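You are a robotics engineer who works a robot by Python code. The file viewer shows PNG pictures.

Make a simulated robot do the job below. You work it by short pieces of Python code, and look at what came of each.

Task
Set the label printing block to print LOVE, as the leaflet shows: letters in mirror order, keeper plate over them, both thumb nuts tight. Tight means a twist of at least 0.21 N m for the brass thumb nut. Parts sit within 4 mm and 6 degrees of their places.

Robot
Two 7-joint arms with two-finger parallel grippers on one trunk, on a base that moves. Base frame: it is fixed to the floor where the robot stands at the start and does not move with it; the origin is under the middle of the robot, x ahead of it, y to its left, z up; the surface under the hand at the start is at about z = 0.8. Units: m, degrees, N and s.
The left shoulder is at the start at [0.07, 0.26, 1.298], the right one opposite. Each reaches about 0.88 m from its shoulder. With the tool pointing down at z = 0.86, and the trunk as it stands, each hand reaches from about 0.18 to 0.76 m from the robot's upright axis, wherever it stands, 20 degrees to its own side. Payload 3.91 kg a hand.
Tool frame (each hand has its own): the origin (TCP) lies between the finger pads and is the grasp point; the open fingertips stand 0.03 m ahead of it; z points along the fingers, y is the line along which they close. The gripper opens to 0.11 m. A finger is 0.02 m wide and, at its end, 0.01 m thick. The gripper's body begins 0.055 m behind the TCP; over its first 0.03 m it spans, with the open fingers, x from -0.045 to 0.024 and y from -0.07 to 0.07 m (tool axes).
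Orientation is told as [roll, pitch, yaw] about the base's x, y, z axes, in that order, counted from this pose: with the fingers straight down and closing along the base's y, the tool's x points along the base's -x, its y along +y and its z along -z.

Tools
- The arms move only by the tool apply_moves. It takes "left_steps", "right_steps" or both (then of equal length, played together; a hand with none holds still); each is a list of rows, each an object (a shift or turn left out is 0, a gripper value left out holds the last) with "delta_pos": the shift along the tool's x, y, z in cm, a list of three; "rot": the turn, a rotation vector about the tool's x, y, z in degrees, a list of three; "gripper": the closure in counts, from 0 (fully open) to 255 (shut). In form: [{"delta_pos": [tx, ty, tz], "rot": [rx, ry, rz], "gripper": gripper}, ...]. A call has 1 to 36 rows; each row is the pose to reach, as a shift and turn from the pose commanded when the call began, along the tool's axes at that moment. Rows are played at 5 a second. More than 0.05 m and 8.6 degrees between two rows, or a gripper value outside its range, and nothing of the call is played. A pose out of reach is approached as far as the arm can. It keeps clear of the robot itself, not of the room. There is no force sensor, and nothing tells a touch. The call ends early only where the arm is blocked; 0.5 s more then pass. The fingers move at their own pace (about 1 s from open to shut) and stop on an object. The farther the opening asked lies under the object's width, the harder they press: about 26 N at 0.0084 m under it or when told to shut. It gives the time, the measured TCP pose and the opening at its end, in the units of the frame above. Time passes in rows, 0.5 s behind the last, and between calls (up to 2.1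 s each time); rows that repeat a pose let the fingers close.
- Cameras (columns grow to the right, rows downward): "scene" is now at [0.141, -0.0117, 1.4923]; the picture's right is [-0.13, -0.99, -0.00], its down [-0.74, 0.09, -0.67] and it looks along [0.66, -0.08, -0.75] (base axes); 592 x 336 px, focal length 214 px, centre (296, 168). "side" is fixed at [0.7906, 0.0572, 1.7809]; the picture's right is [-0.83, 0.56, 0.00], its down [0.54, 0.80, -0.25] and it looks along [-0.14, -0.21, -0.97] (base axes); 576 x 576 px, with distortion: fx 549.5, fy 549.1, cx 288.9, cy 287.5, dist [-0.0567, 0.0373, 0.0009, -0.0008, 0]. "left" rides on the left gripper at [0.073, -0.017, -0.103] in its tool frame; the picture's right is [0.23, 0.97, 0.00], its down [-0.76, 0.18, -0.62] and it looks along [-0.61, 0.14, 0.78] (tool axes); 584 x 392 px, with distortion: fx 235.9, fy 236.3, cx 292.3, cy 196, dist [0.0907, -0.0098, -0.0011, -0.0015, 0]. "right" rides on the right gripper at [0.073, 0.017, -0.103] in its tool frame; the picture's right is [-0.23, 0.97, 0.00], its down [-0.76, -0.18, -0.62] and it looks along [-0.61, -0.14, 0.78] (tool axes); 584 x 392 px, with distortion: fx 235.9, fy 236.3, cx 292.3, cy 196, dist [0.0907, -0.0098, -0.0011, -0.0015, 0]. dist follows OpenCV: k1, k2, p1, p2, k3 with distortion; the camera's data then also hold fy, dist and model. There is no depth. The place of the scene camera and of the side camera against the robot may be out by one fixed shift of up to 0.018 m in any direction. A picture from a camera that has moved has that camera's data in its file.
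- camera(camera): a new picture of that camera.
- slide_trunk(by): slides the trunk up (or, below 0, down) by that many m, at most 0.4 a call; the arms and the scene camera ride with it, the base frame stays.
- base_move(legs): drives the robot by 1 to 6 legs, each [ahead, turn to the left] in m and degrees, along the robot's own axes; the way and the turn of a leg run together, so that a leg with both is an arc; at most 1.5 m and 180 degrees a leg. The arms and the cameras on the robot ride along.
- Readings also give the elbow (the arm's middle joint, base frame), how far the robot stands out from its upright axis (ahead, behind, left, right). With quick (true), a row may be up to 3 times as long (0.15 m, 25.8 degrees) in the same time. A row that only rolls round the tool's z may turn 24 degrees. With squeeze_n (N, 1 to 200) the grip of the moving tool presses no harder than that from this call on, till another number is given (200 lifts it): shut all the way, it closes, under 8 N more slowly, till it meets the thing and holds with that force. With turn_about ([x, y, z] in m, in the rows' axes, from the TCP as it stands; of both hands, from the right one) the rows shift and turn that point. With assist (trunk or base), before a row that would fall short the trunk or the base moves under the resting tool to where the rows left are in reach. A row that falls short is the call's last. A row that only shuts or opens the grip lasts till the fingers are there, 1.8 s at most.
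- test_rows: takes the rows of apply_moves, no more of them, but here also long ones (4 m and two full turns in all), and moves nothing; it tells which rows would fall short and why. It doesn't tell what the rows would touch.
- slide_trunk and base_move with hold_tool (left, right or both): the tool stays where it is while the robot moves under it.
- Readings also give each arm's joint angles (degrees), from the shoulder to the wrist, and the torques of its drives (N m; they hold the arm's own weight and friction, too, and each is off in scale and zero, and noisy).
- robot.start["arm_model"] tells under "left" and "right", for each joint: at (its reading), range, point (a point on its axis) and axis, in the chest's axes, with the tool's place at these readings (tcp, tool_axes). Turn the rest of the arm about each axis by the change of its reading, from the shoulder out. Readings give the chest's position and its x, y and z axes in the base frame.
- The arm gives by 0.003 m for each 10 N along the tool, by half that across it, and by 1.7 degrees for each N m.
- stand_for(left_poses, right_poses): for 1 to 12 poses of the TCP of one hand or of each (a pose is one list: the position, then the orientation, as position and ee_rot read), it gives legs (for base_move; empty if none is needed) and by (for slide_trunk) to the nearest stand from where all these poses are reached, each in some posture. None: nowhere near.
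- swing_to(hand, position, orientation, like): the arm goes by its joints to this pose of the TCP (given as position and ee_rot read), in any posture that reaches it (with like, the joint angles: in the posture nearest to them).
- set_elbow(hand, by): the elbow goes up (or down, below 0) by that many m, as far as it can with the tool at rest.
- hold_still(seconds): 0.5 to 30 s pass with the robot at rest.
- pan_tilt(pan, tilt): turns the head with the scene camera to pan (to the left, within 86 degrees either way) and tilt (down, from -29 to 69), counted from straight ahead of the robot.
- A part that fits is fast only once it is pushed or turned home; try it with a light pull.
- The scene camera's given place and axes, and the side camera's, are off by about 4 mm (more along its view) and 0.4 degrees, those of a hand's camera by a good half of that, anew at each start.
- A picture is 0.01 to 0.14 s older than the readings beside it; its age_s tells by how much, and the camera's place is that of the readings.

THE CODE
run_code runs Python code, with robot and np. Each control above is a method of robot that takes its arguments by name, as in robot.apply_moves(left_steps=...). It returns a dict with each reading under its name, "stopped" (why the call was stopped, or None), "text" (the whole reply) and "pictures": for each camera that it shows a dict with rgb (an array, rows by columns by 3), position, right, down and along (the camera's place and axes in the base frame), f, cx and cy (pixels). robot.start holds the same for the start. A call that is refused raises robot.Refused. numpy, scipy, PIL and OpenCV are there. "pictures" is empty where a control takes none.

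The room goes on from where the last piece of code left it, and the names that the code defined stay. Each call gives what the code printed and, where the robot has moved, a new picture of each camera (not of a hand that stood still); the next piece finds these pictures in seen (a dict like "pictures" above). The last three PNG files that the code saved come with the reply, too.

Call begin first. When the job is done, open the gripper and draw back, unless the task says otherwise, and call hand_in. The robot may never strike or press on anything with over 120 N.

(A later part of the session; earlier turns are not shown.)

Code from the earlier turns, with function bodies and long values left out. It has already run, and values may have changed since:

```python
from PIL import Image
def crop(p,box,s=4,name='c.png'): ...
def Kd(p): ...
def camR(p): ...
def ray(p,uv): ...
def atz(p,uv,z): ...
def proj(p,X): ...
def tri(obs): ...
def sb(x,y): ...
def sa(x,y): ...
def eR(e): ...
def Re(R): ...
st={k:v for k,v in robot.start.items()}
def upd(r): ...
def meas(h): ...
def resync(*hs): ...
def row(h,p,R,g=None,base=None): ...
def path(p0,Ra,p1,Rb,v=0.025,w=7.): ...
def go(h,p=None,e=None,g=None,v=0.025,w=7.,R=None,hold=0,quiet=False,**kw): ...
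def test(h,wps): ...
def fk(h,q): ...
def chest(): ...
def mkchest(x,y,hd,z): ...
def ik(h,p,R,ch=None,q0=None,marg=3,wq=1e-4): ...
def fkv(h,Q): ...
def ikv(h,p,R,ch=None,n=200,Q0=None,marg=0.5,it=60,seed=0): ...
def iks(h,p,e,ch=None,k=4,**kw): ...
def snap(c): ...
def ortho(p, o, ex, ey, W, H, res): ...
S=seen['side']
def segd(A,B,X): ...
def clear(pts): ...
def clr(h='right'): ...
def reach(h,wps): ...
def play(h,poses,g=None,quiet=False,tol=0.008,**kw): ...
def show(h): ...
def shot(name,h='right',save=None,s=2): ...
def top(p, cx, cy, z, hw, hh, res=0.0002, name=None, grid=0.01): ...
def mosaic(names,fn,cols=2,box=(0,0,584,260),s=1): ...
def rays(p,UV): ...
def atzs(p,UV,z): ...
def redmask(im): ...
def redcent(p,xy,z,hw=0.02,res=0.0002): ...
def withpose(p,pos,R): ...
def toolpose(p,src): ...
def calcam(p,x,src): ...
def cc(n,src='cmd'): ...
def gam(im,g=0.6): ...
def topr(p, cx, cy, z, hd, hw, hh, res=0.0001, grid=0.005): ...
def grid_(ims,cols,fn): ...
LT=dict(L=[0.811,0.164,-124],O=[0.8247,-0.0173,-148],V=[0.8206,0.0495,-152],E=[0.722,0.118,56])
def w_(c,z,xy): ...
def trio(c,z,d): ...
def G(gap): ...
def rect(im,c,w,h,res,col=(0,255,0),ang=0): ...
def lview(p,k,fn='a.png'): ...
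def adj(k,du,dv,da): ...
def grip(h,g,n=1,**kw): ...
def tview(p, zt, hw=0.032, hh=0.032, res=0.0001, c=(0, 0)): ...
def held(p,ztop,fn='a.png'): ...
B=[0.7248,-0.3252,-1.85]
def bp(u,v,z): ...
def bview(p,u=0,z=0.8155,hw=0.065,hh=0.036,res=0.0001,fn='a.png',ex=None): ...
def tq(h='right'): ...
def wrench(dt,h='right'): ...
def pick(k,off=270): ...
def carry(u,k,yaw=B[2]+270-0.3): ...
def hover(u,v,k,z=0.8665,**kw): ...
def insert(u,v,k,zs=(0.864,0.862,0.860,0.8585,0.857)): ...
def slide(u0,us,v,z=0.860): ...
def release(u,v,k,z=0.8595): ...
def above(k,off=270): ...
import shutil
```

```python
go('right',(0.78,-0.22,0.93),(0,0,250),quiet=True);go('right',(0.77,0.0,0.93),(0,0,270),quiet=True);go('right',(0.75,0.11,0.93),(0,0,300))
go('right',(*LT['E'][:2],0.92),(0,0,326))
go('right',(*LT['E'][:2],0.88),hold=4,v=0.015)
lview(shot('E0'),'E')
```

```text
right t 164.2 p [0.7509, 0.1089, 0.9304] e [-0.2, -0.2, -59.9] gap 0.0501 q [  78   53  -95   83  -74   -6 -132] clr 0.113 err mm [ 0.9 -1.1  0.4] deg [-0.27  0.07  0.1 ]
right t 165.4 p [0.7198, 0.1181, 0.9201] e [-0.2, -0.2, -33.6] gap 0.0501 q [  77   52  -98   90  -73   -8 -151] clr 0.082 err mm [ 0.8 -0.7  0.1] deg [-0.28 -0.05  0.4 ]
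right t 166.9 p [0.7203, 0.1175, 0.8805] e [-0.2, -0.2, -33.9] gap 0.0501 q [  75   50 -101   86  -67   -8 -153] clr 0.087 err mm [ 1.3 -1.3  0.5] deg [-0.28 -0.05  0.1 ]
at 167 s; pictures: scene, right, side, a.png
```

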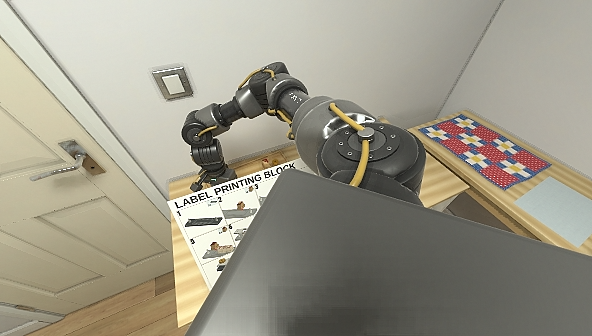

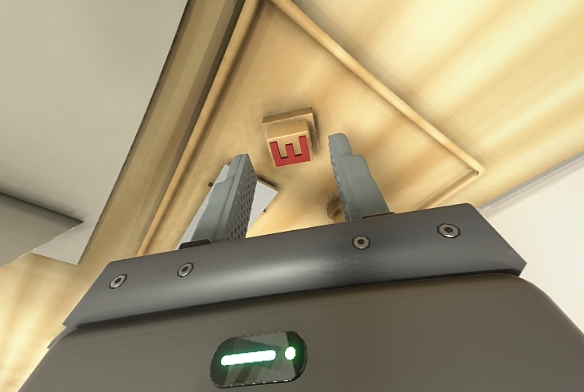

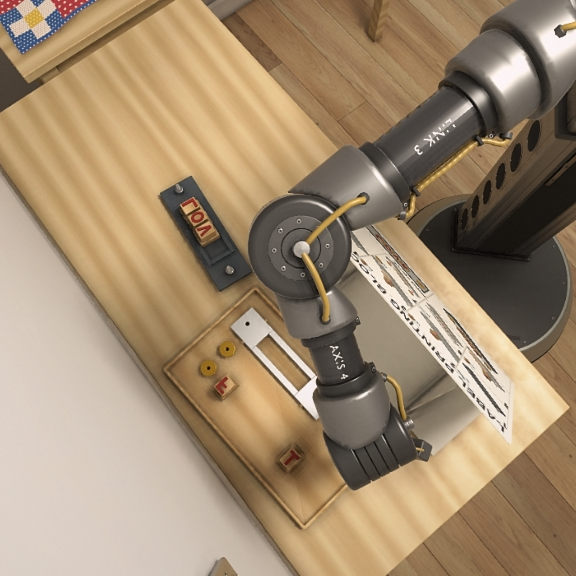

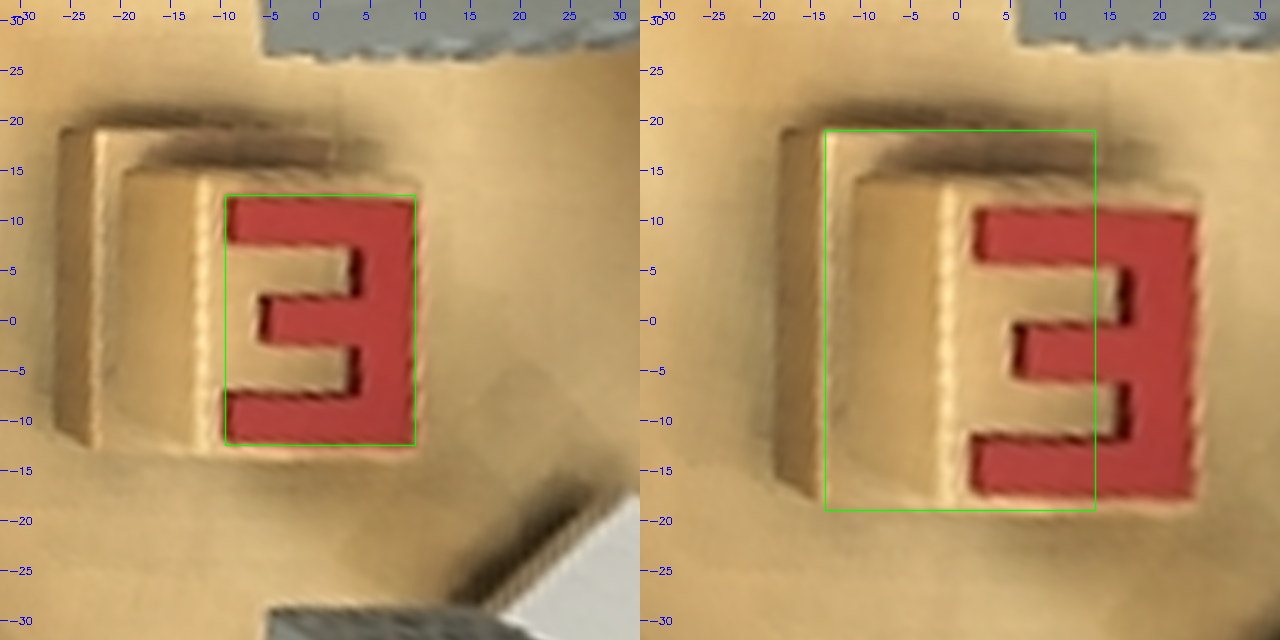

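```python
adj('E',0.3,0,-0.7);pick('E');shutil.copy('a.png','c.png')
go('right',(0.76,0.10,0.93),(0,0,295),quiet=True);go('right',(0.77,0.0,0.93),(0,0,270),quiet=True)
carry(-42.5,'E');hover(-42.5,-0.3,'Eb',z=0.877)
```

```text
right t 169.0 p [0.7194, 0.1179, 0.8528] e [-0.3, -0.1, -34.3] gap 0.0501 q [  72   49 -102   82  -64   -8 -155] clr 0.088 err mm [ 0.2 -0.8  1.8] deg [-0.3   0.09  0.4 ]
gap 0.0313 t 170.0
gap 0.028 t 171.0
right t 173.1 p [0.7181, 0.1176, 0.9247] e [-0.1, 0.0, -34.5] gap 0.028 q [  79   53  -99   91  -73   -7 -149] clr 0.081 err mm [-1.1 -1.1 -0.3] deg [-0.08  0.06  0.2 ]
right t 182.0 p [0.7285, -0.2847, 0.8787] e [0.2, -0.3, -92.1] gap 0.028 q [  55   96 -104   92  -42    2 -133] clr 0.096 err mm [ 2.6 -2.   1.7] deg [-0.31 -0.19  0.05]
at 182 s; pictures: scene, right, side, c.png, b.png, a.png
```

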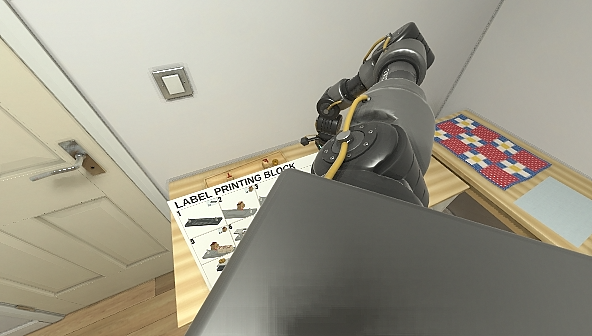

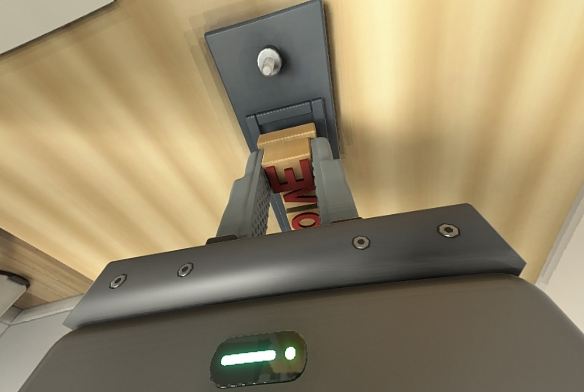

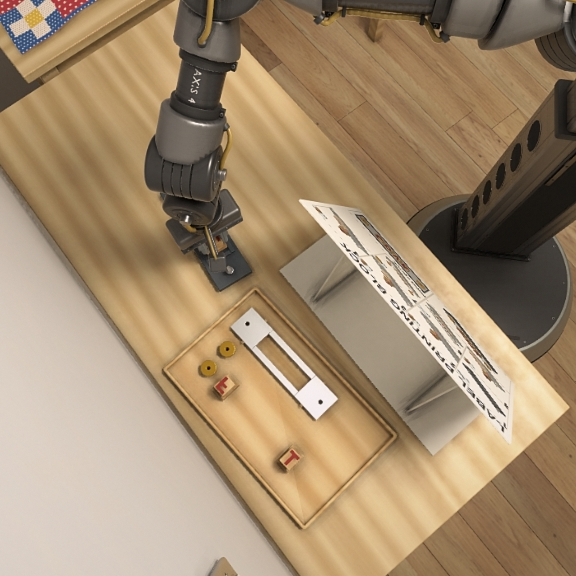

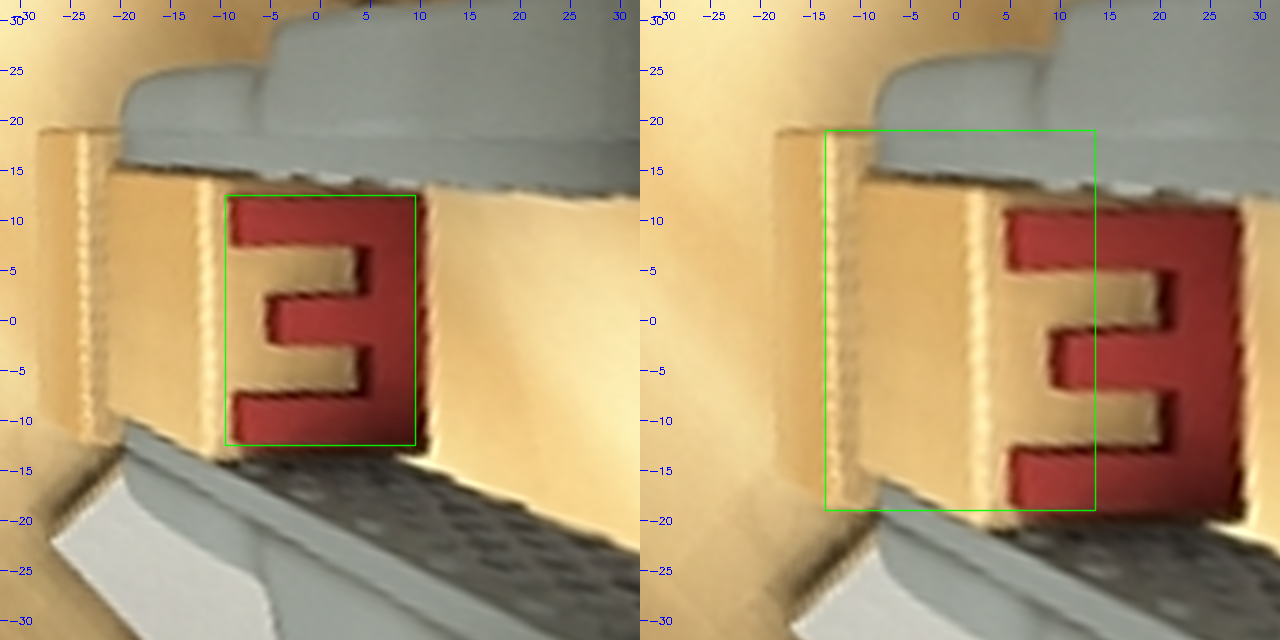

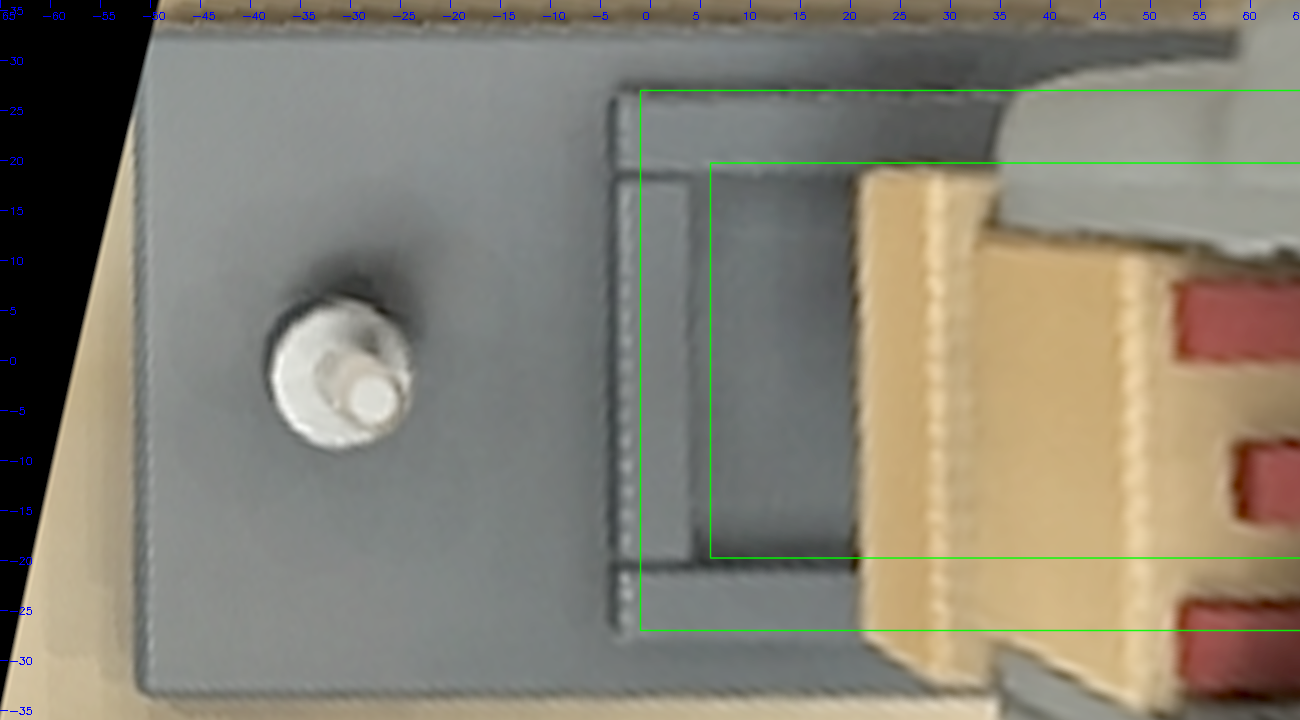

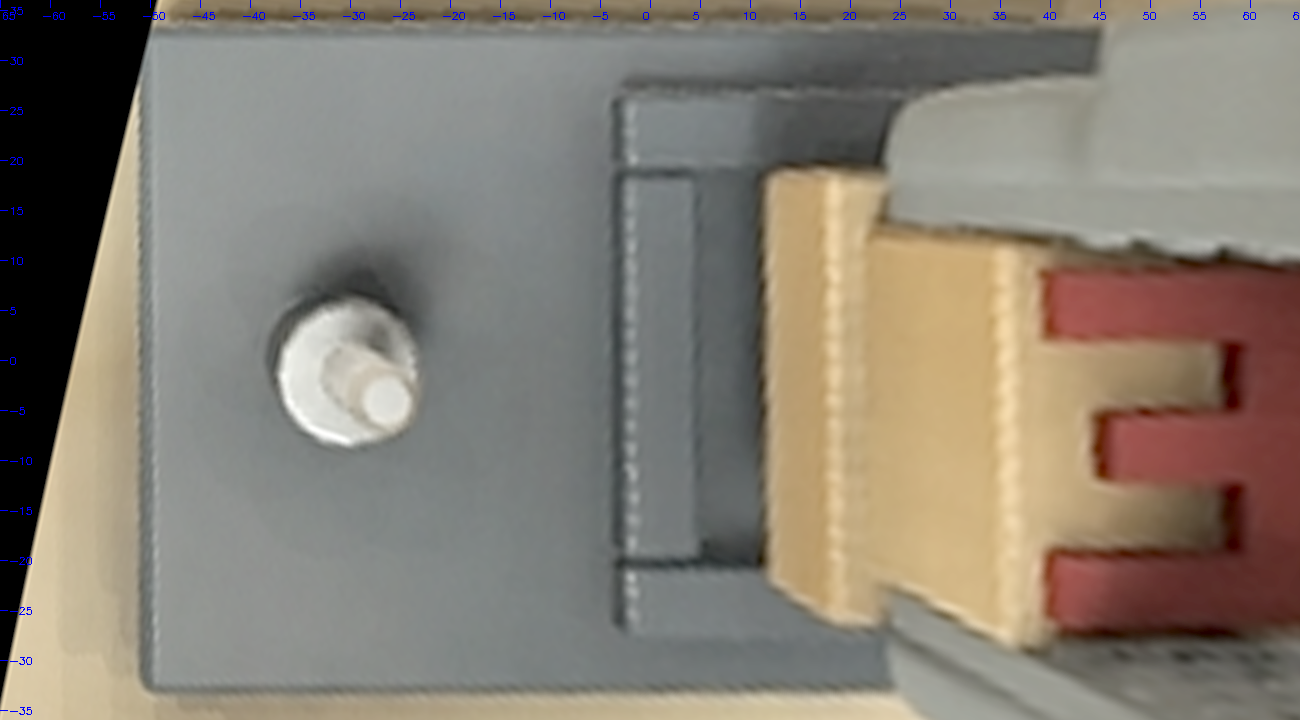

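```python
t0=tq()
for z in (0.873,0.870): go('right',bp(-43,-0.7,z),hold=1);print(wrench(tq()-t0).round(1))
hover(-43,-0.7,'Ec');print(wrench(tq()-t0).round(1))
```

```text
right t 182.6 p [0.7273, -0.2833, 0.8749] e [0.2, -0.3, -92.1] gap 0.028 q [  55   96 -104   92  -41    2 -133] clr 0.096 err mm [ 1.8 -1.1  1.9] deg [-0.31 -0.19  0.05]
[ 0.4 -0.2 -2.6]
right t 183.0 p [0.7265, -0.2833, 0.8719] e [0.3, -0.3, -92.1] gap 0.028 q [  54   96 -104   92  -40    2 -133] clr 0.095 err mm [ 1.  -1.1  1.9] deg [-0.31 -0.29  0.05]
[ 0.2  0.1 -1.2]
right t 183.9 p [0.7267, -0.284, 0.8685] e [0.3, -0.3, -92.1] gap 0.028 q [  54   95 -105   91  -40    2 -133] clr 0.094 err mm [ 1.2 -1.8  2. ] deg [-0.31 -0.29  0.05]
[-0.2  0.1 -2.6]
at 184 s; pictures: scene, right, side, a.png
```

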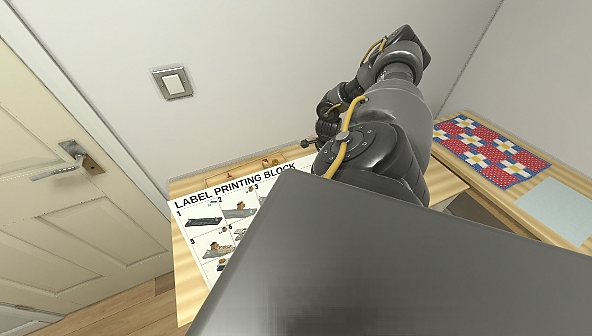

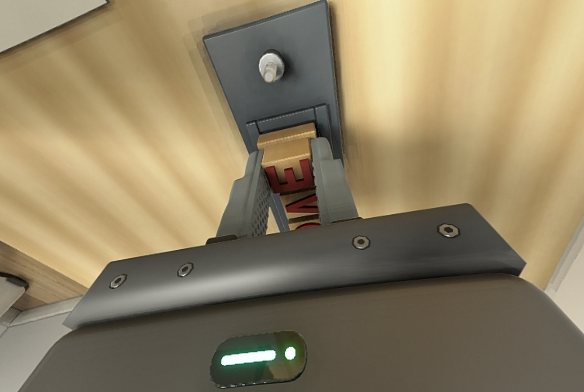

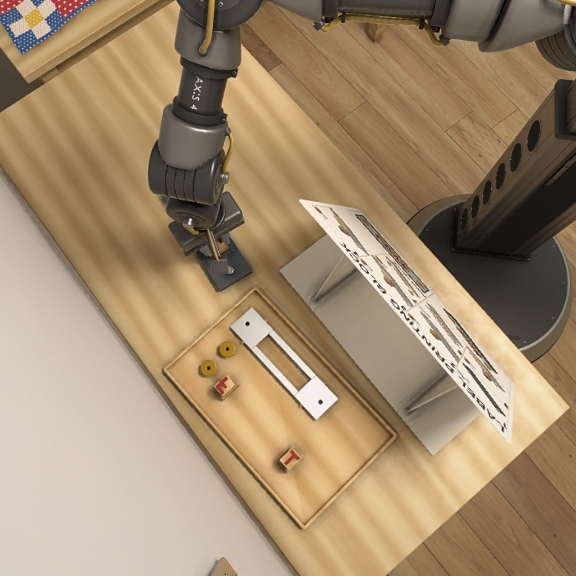

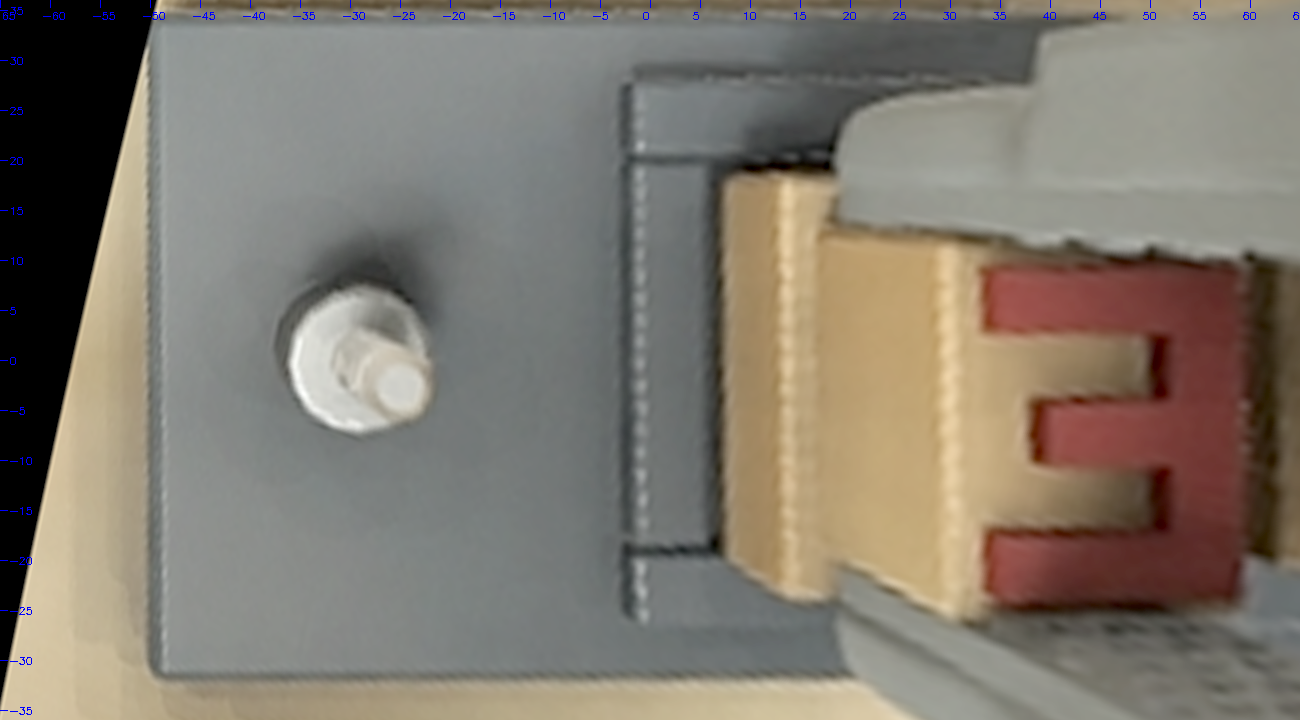

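```python
hover(-42.7,0.0,'Ed');print(wrench(tq()-t0).round(1))
```

```text
right t 184.8 p [0.7269, -0.2834, 0.8684] e [0.3, -0.3, -92.1] gap 0.028 q [  54   95 -105   91  -40    2 -133] clr 0.095 err mm [ 0.7 -0.9  1.9] deg [-0.31 -0.29  0.05]
[-0.8  0.2 -0.3]
at 185 s; pictures: scene, side, a.png
```

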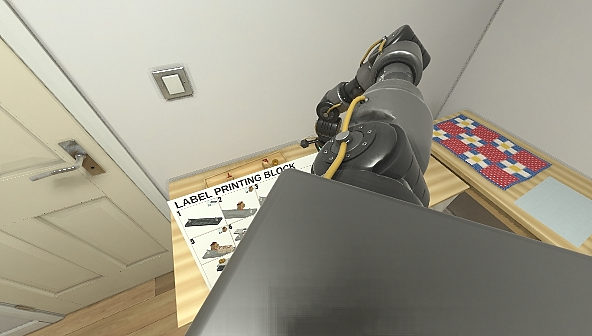

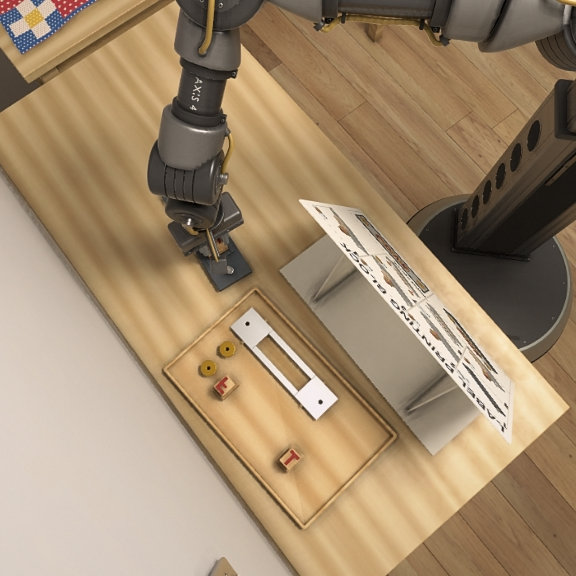

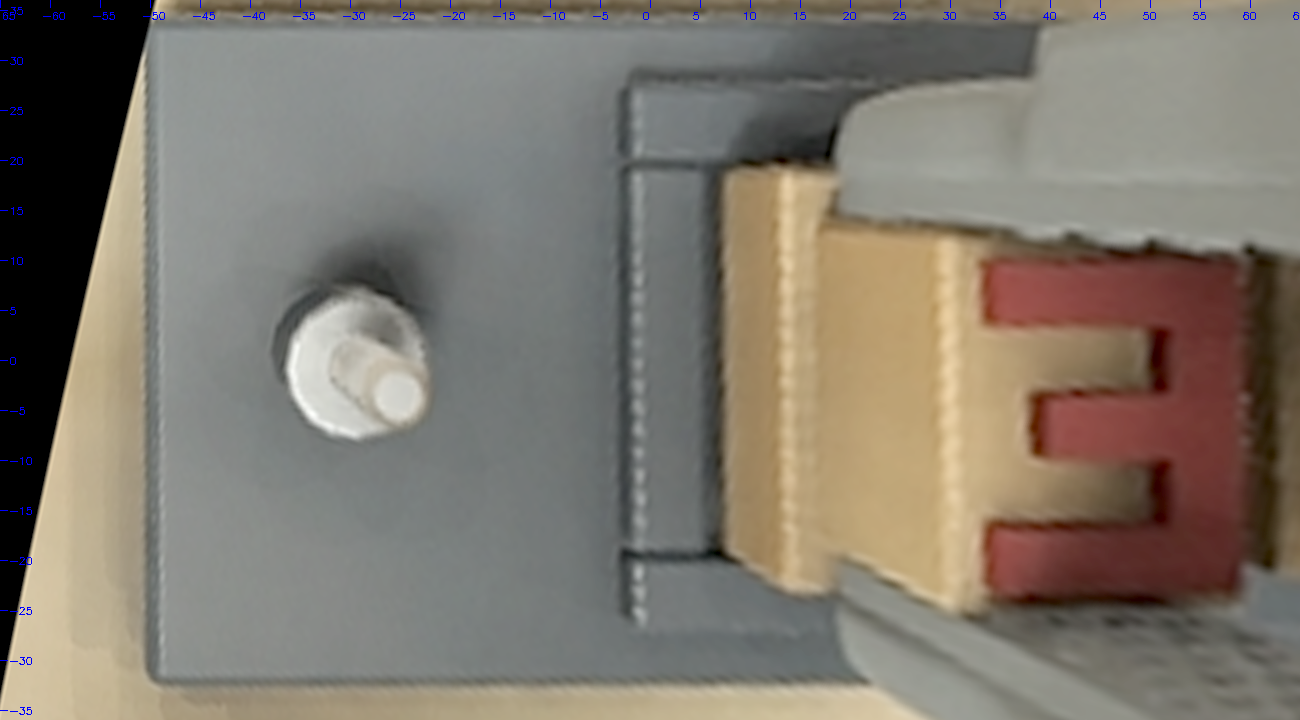

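```python
insert(-42.5,0.0,'Ee')
```

```text
0.864 [0.7287, -0.2834, 0.8653] [0.2, -0.3, -92.1] [0.3 0.2 0.4]
0.862 [0.7289, -0.2843, 0.8637] [0.4, -0.3, -92.1] [ 0.  -1.   4.3]
0.86 [0.7286, -0.2843, 0.8636] [0.8, -0.3, -92.2] [ 0.9 -1.  10.7]
at 187 s; pictures: scene, side, a.png
```

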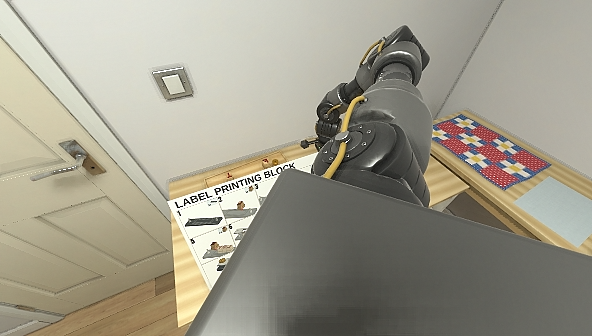

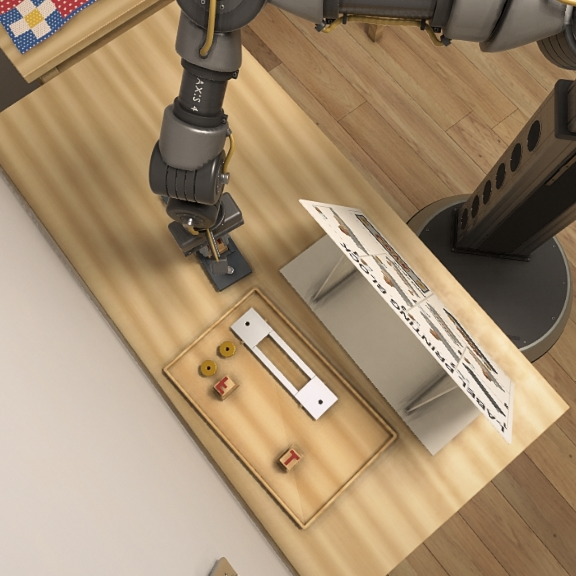

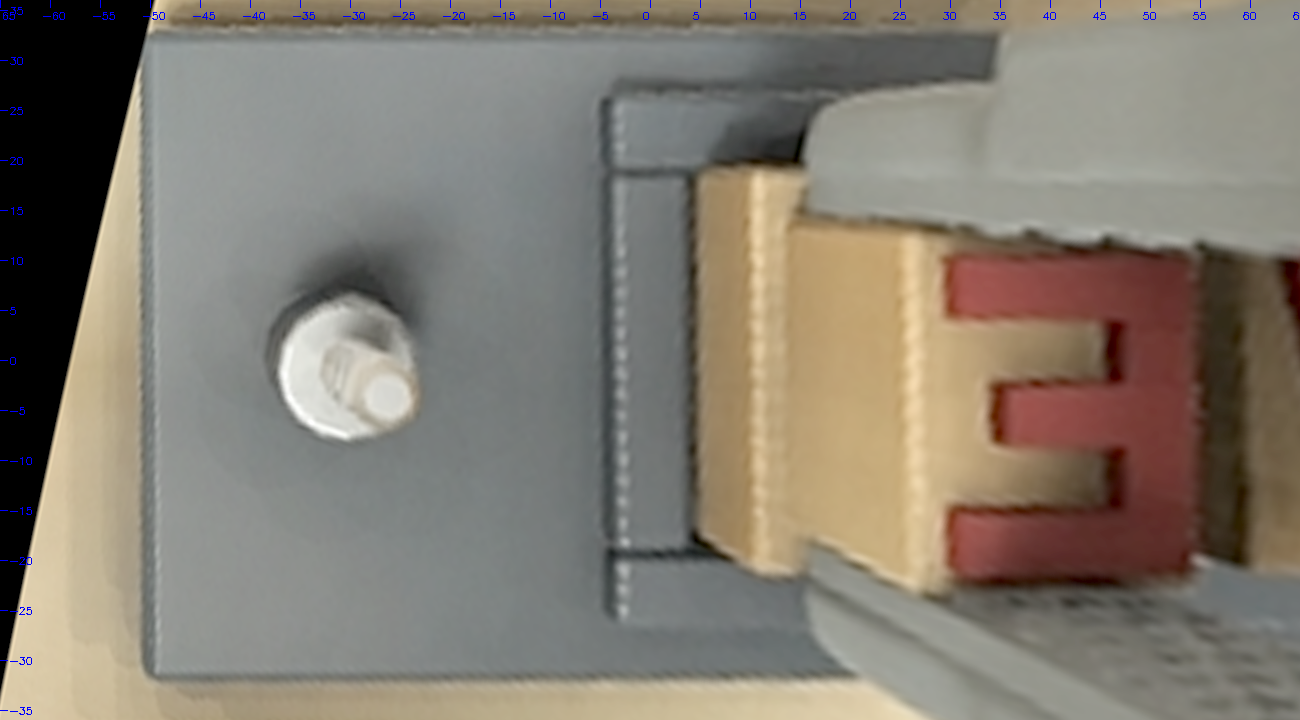

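```python
go('right',bp(-42.5,0,0.865),hold=1)
hover(-42.5,-0.5,'Ef',z=0.865);shutil.copy('a.png','b.png');t0=tq()
for z in (0.8635,0.862,0.860,0.8585,0.857):
    go('right',bp(-42.5,-0.5,z),hold=1,quiet=True);w=wrench(tq()-t0);print(z,st['right_position'],st['right_ee_rot'],w.round(1))
    if w[2]>4: break
Image.fromarray(bview(shot('Eg'),-62.5,fn=None)).save('a.png')
```

```text
right t 187.7 p [0.7274, -0.2842, 0.8671] e [0.1, -0.3, -91.9] gap 0.028 q [  54   95 -105   91  -39    2 -133] clr 0.096 err mm [ 1.2 -1.5  2.1] deg [-0.3  -0.09  0.25]
right t 188.6 p [0.7278, -0.2845, 0.8667] e [0.1, -0.3, -92.0] gap 0.028 q [  54   95 -105   91  -39    2 -133] clr 0.097 err mm [ 2.1 -1.8  1.7] deg [-0.3  -0.09  0.15]
0.8635 [0.7264, -0.2836, 0.8654] [0.1, -0.3, -92.0] [ 0.4 -0.3  2.8]
0.862 [0.7266, -0.2836, 0.8652] [-0.1, -0.2, -92.1] [-0.3 -0.3  5.7]
at 190 s; pictures: scene, side, b.png, a.png
```

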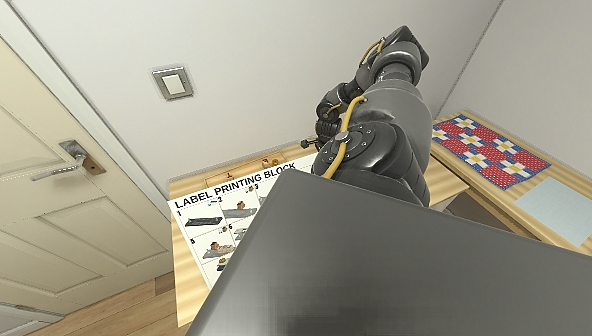

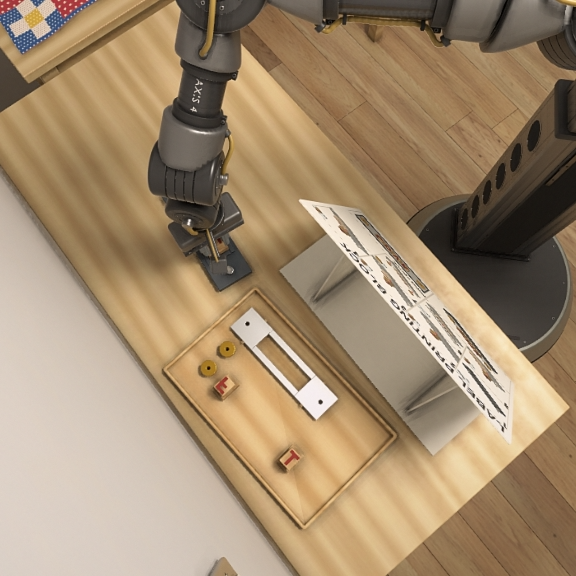

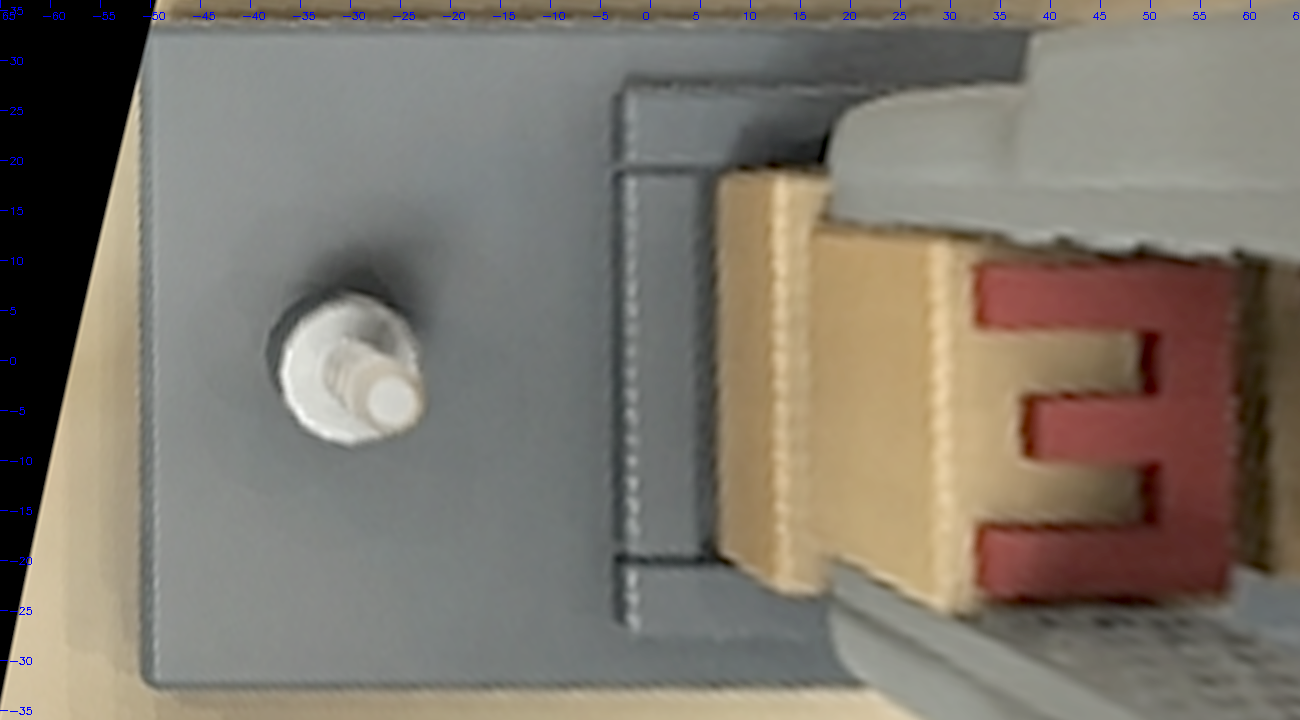

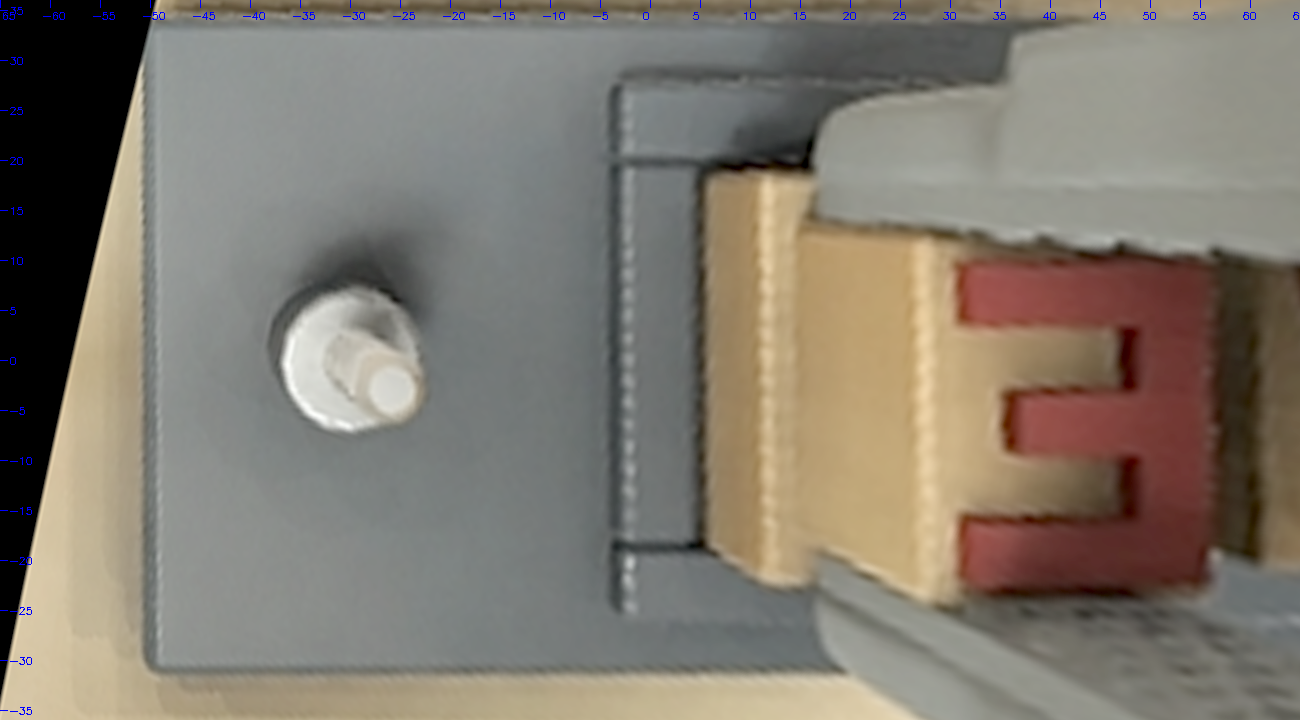

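```python
for v in (-0.25,0,0.25,0.5,0.75):
    go('right',bp(-42.5,v,0.8628),hold=1,quiet=True);w=wrench(tq()-t0);print(v,st['right_position'],st['right_ee_rot'],w.round(1))
    if st['right_position'][2]<0.8647: break
Image.fromarray(bview(shot('Eh'),-62.5,fn=None)).save('a.png')
```

```text
-0.25 [0.7285, -0.2845, 0.8631] [0.1, -0.2, -92.1] [ 0.6 -1.6 -1.3]
at 190 s; pictures: scene, side, a.png
```

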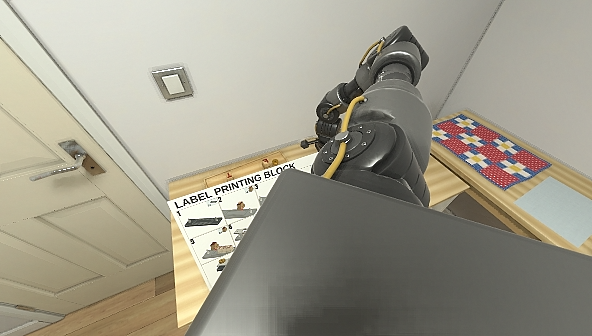

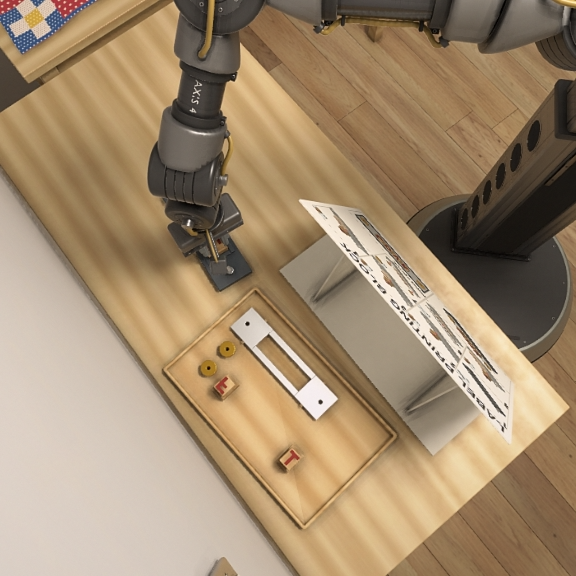

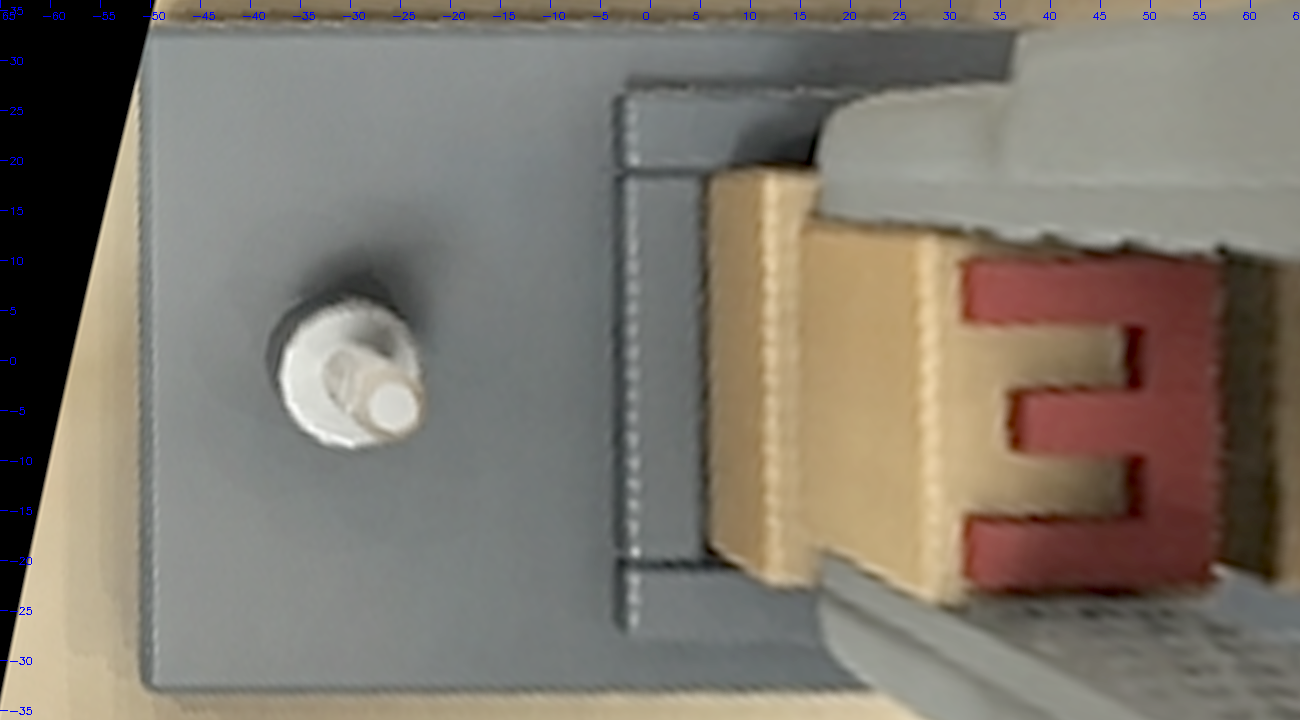

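```python
for z in (0.8615,0.860,0.8585,0.857):
    go('right',bp(-42.3,-0.35,z),hold=1,quiet=True);w=wrench(tq()-t0);print(z,st['right_position'],st['right_ee_rot'],w.round(1))
    if w[2]>4.5: break
Image.fromarray(bview(shot('Ei'),-62.5,fn=None)).save('a.png')
```

```text
0.8615 [0.7291, -0.2847, 0.862] [0.1, -0.2, -92.1] [-1.3 -0.4  2.5]
0.86 [0.7266, -0.2839, 0.8611] [0.2, -0.2, -92.1] [ 1.7 -0.6 -1.8]
0.8585 [0.728, -0.284, 0.8607] [0.1, -0.2, -92.1] [ 0.7 -0.3  1.8]
0.857 [0.7279, -0.284, 0.8606] [0.1, -0.2, -92.1] [-0.2 -0.1  4.3]
at 192 s; pictures: scene, right, side, a.png
```

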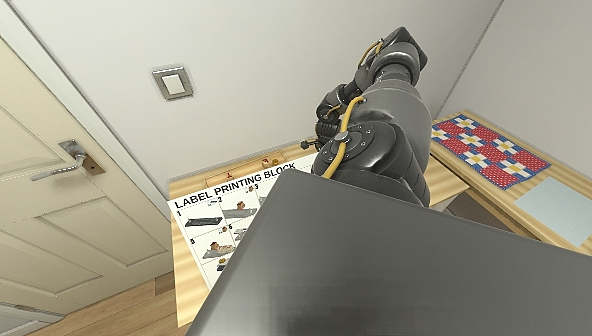

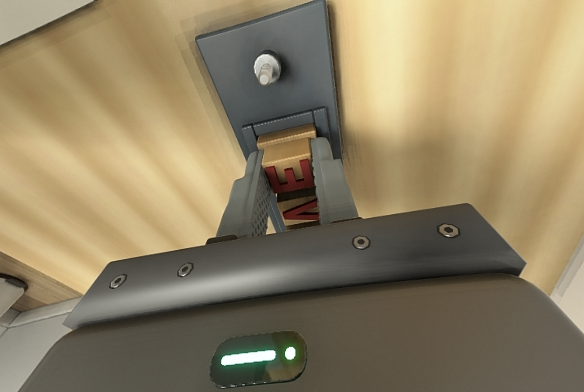

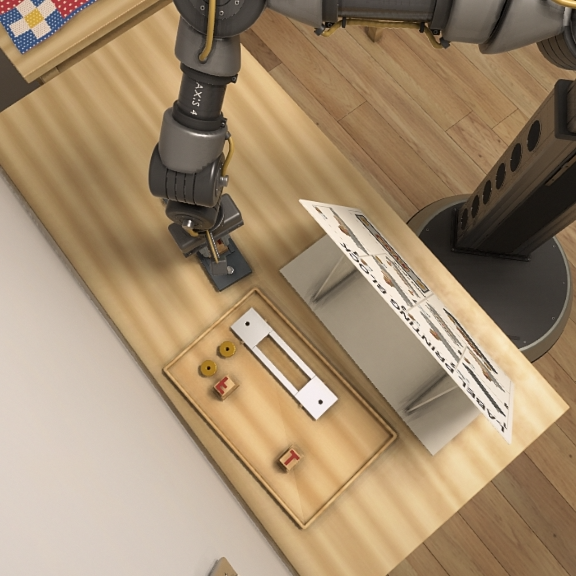

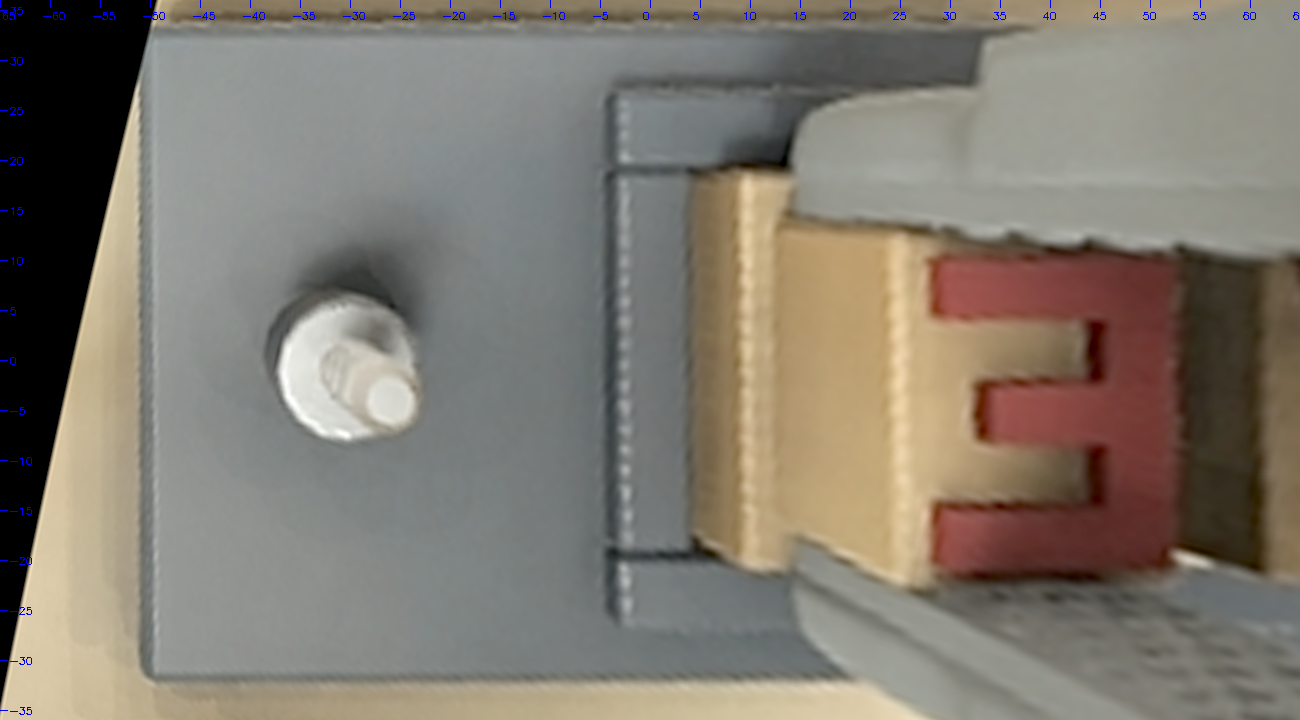

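```python
release(-42.3,-0.35,'Ej')
go('right',(0.69,-0.325,0.92),(0,0,180),g=0,w=8.4,hold=3)
p=shot('row');im=gam(topr(cc(p),*B[:2],0.8465,B[2],0.11,0.04,0.00016),0.7);Image.fromarray(im).save('a.png')
crop(p,(130,0,450,170),4,'c.png')
```

```text
gap 0.0458 t 193.9
right t 199.6 p [0.6927, -0.3245, 0.922] e [0.3, -0.1, -180.0] gap 0.1097 q [  58  107 -104  100  -44    2  -49] clr 0.103 err mm [2.7 0.5 2. ] deg [-0.3  0.1  0. ]
at 200 s; pictures: scene, right, side, b.png, a.png, c.png
```

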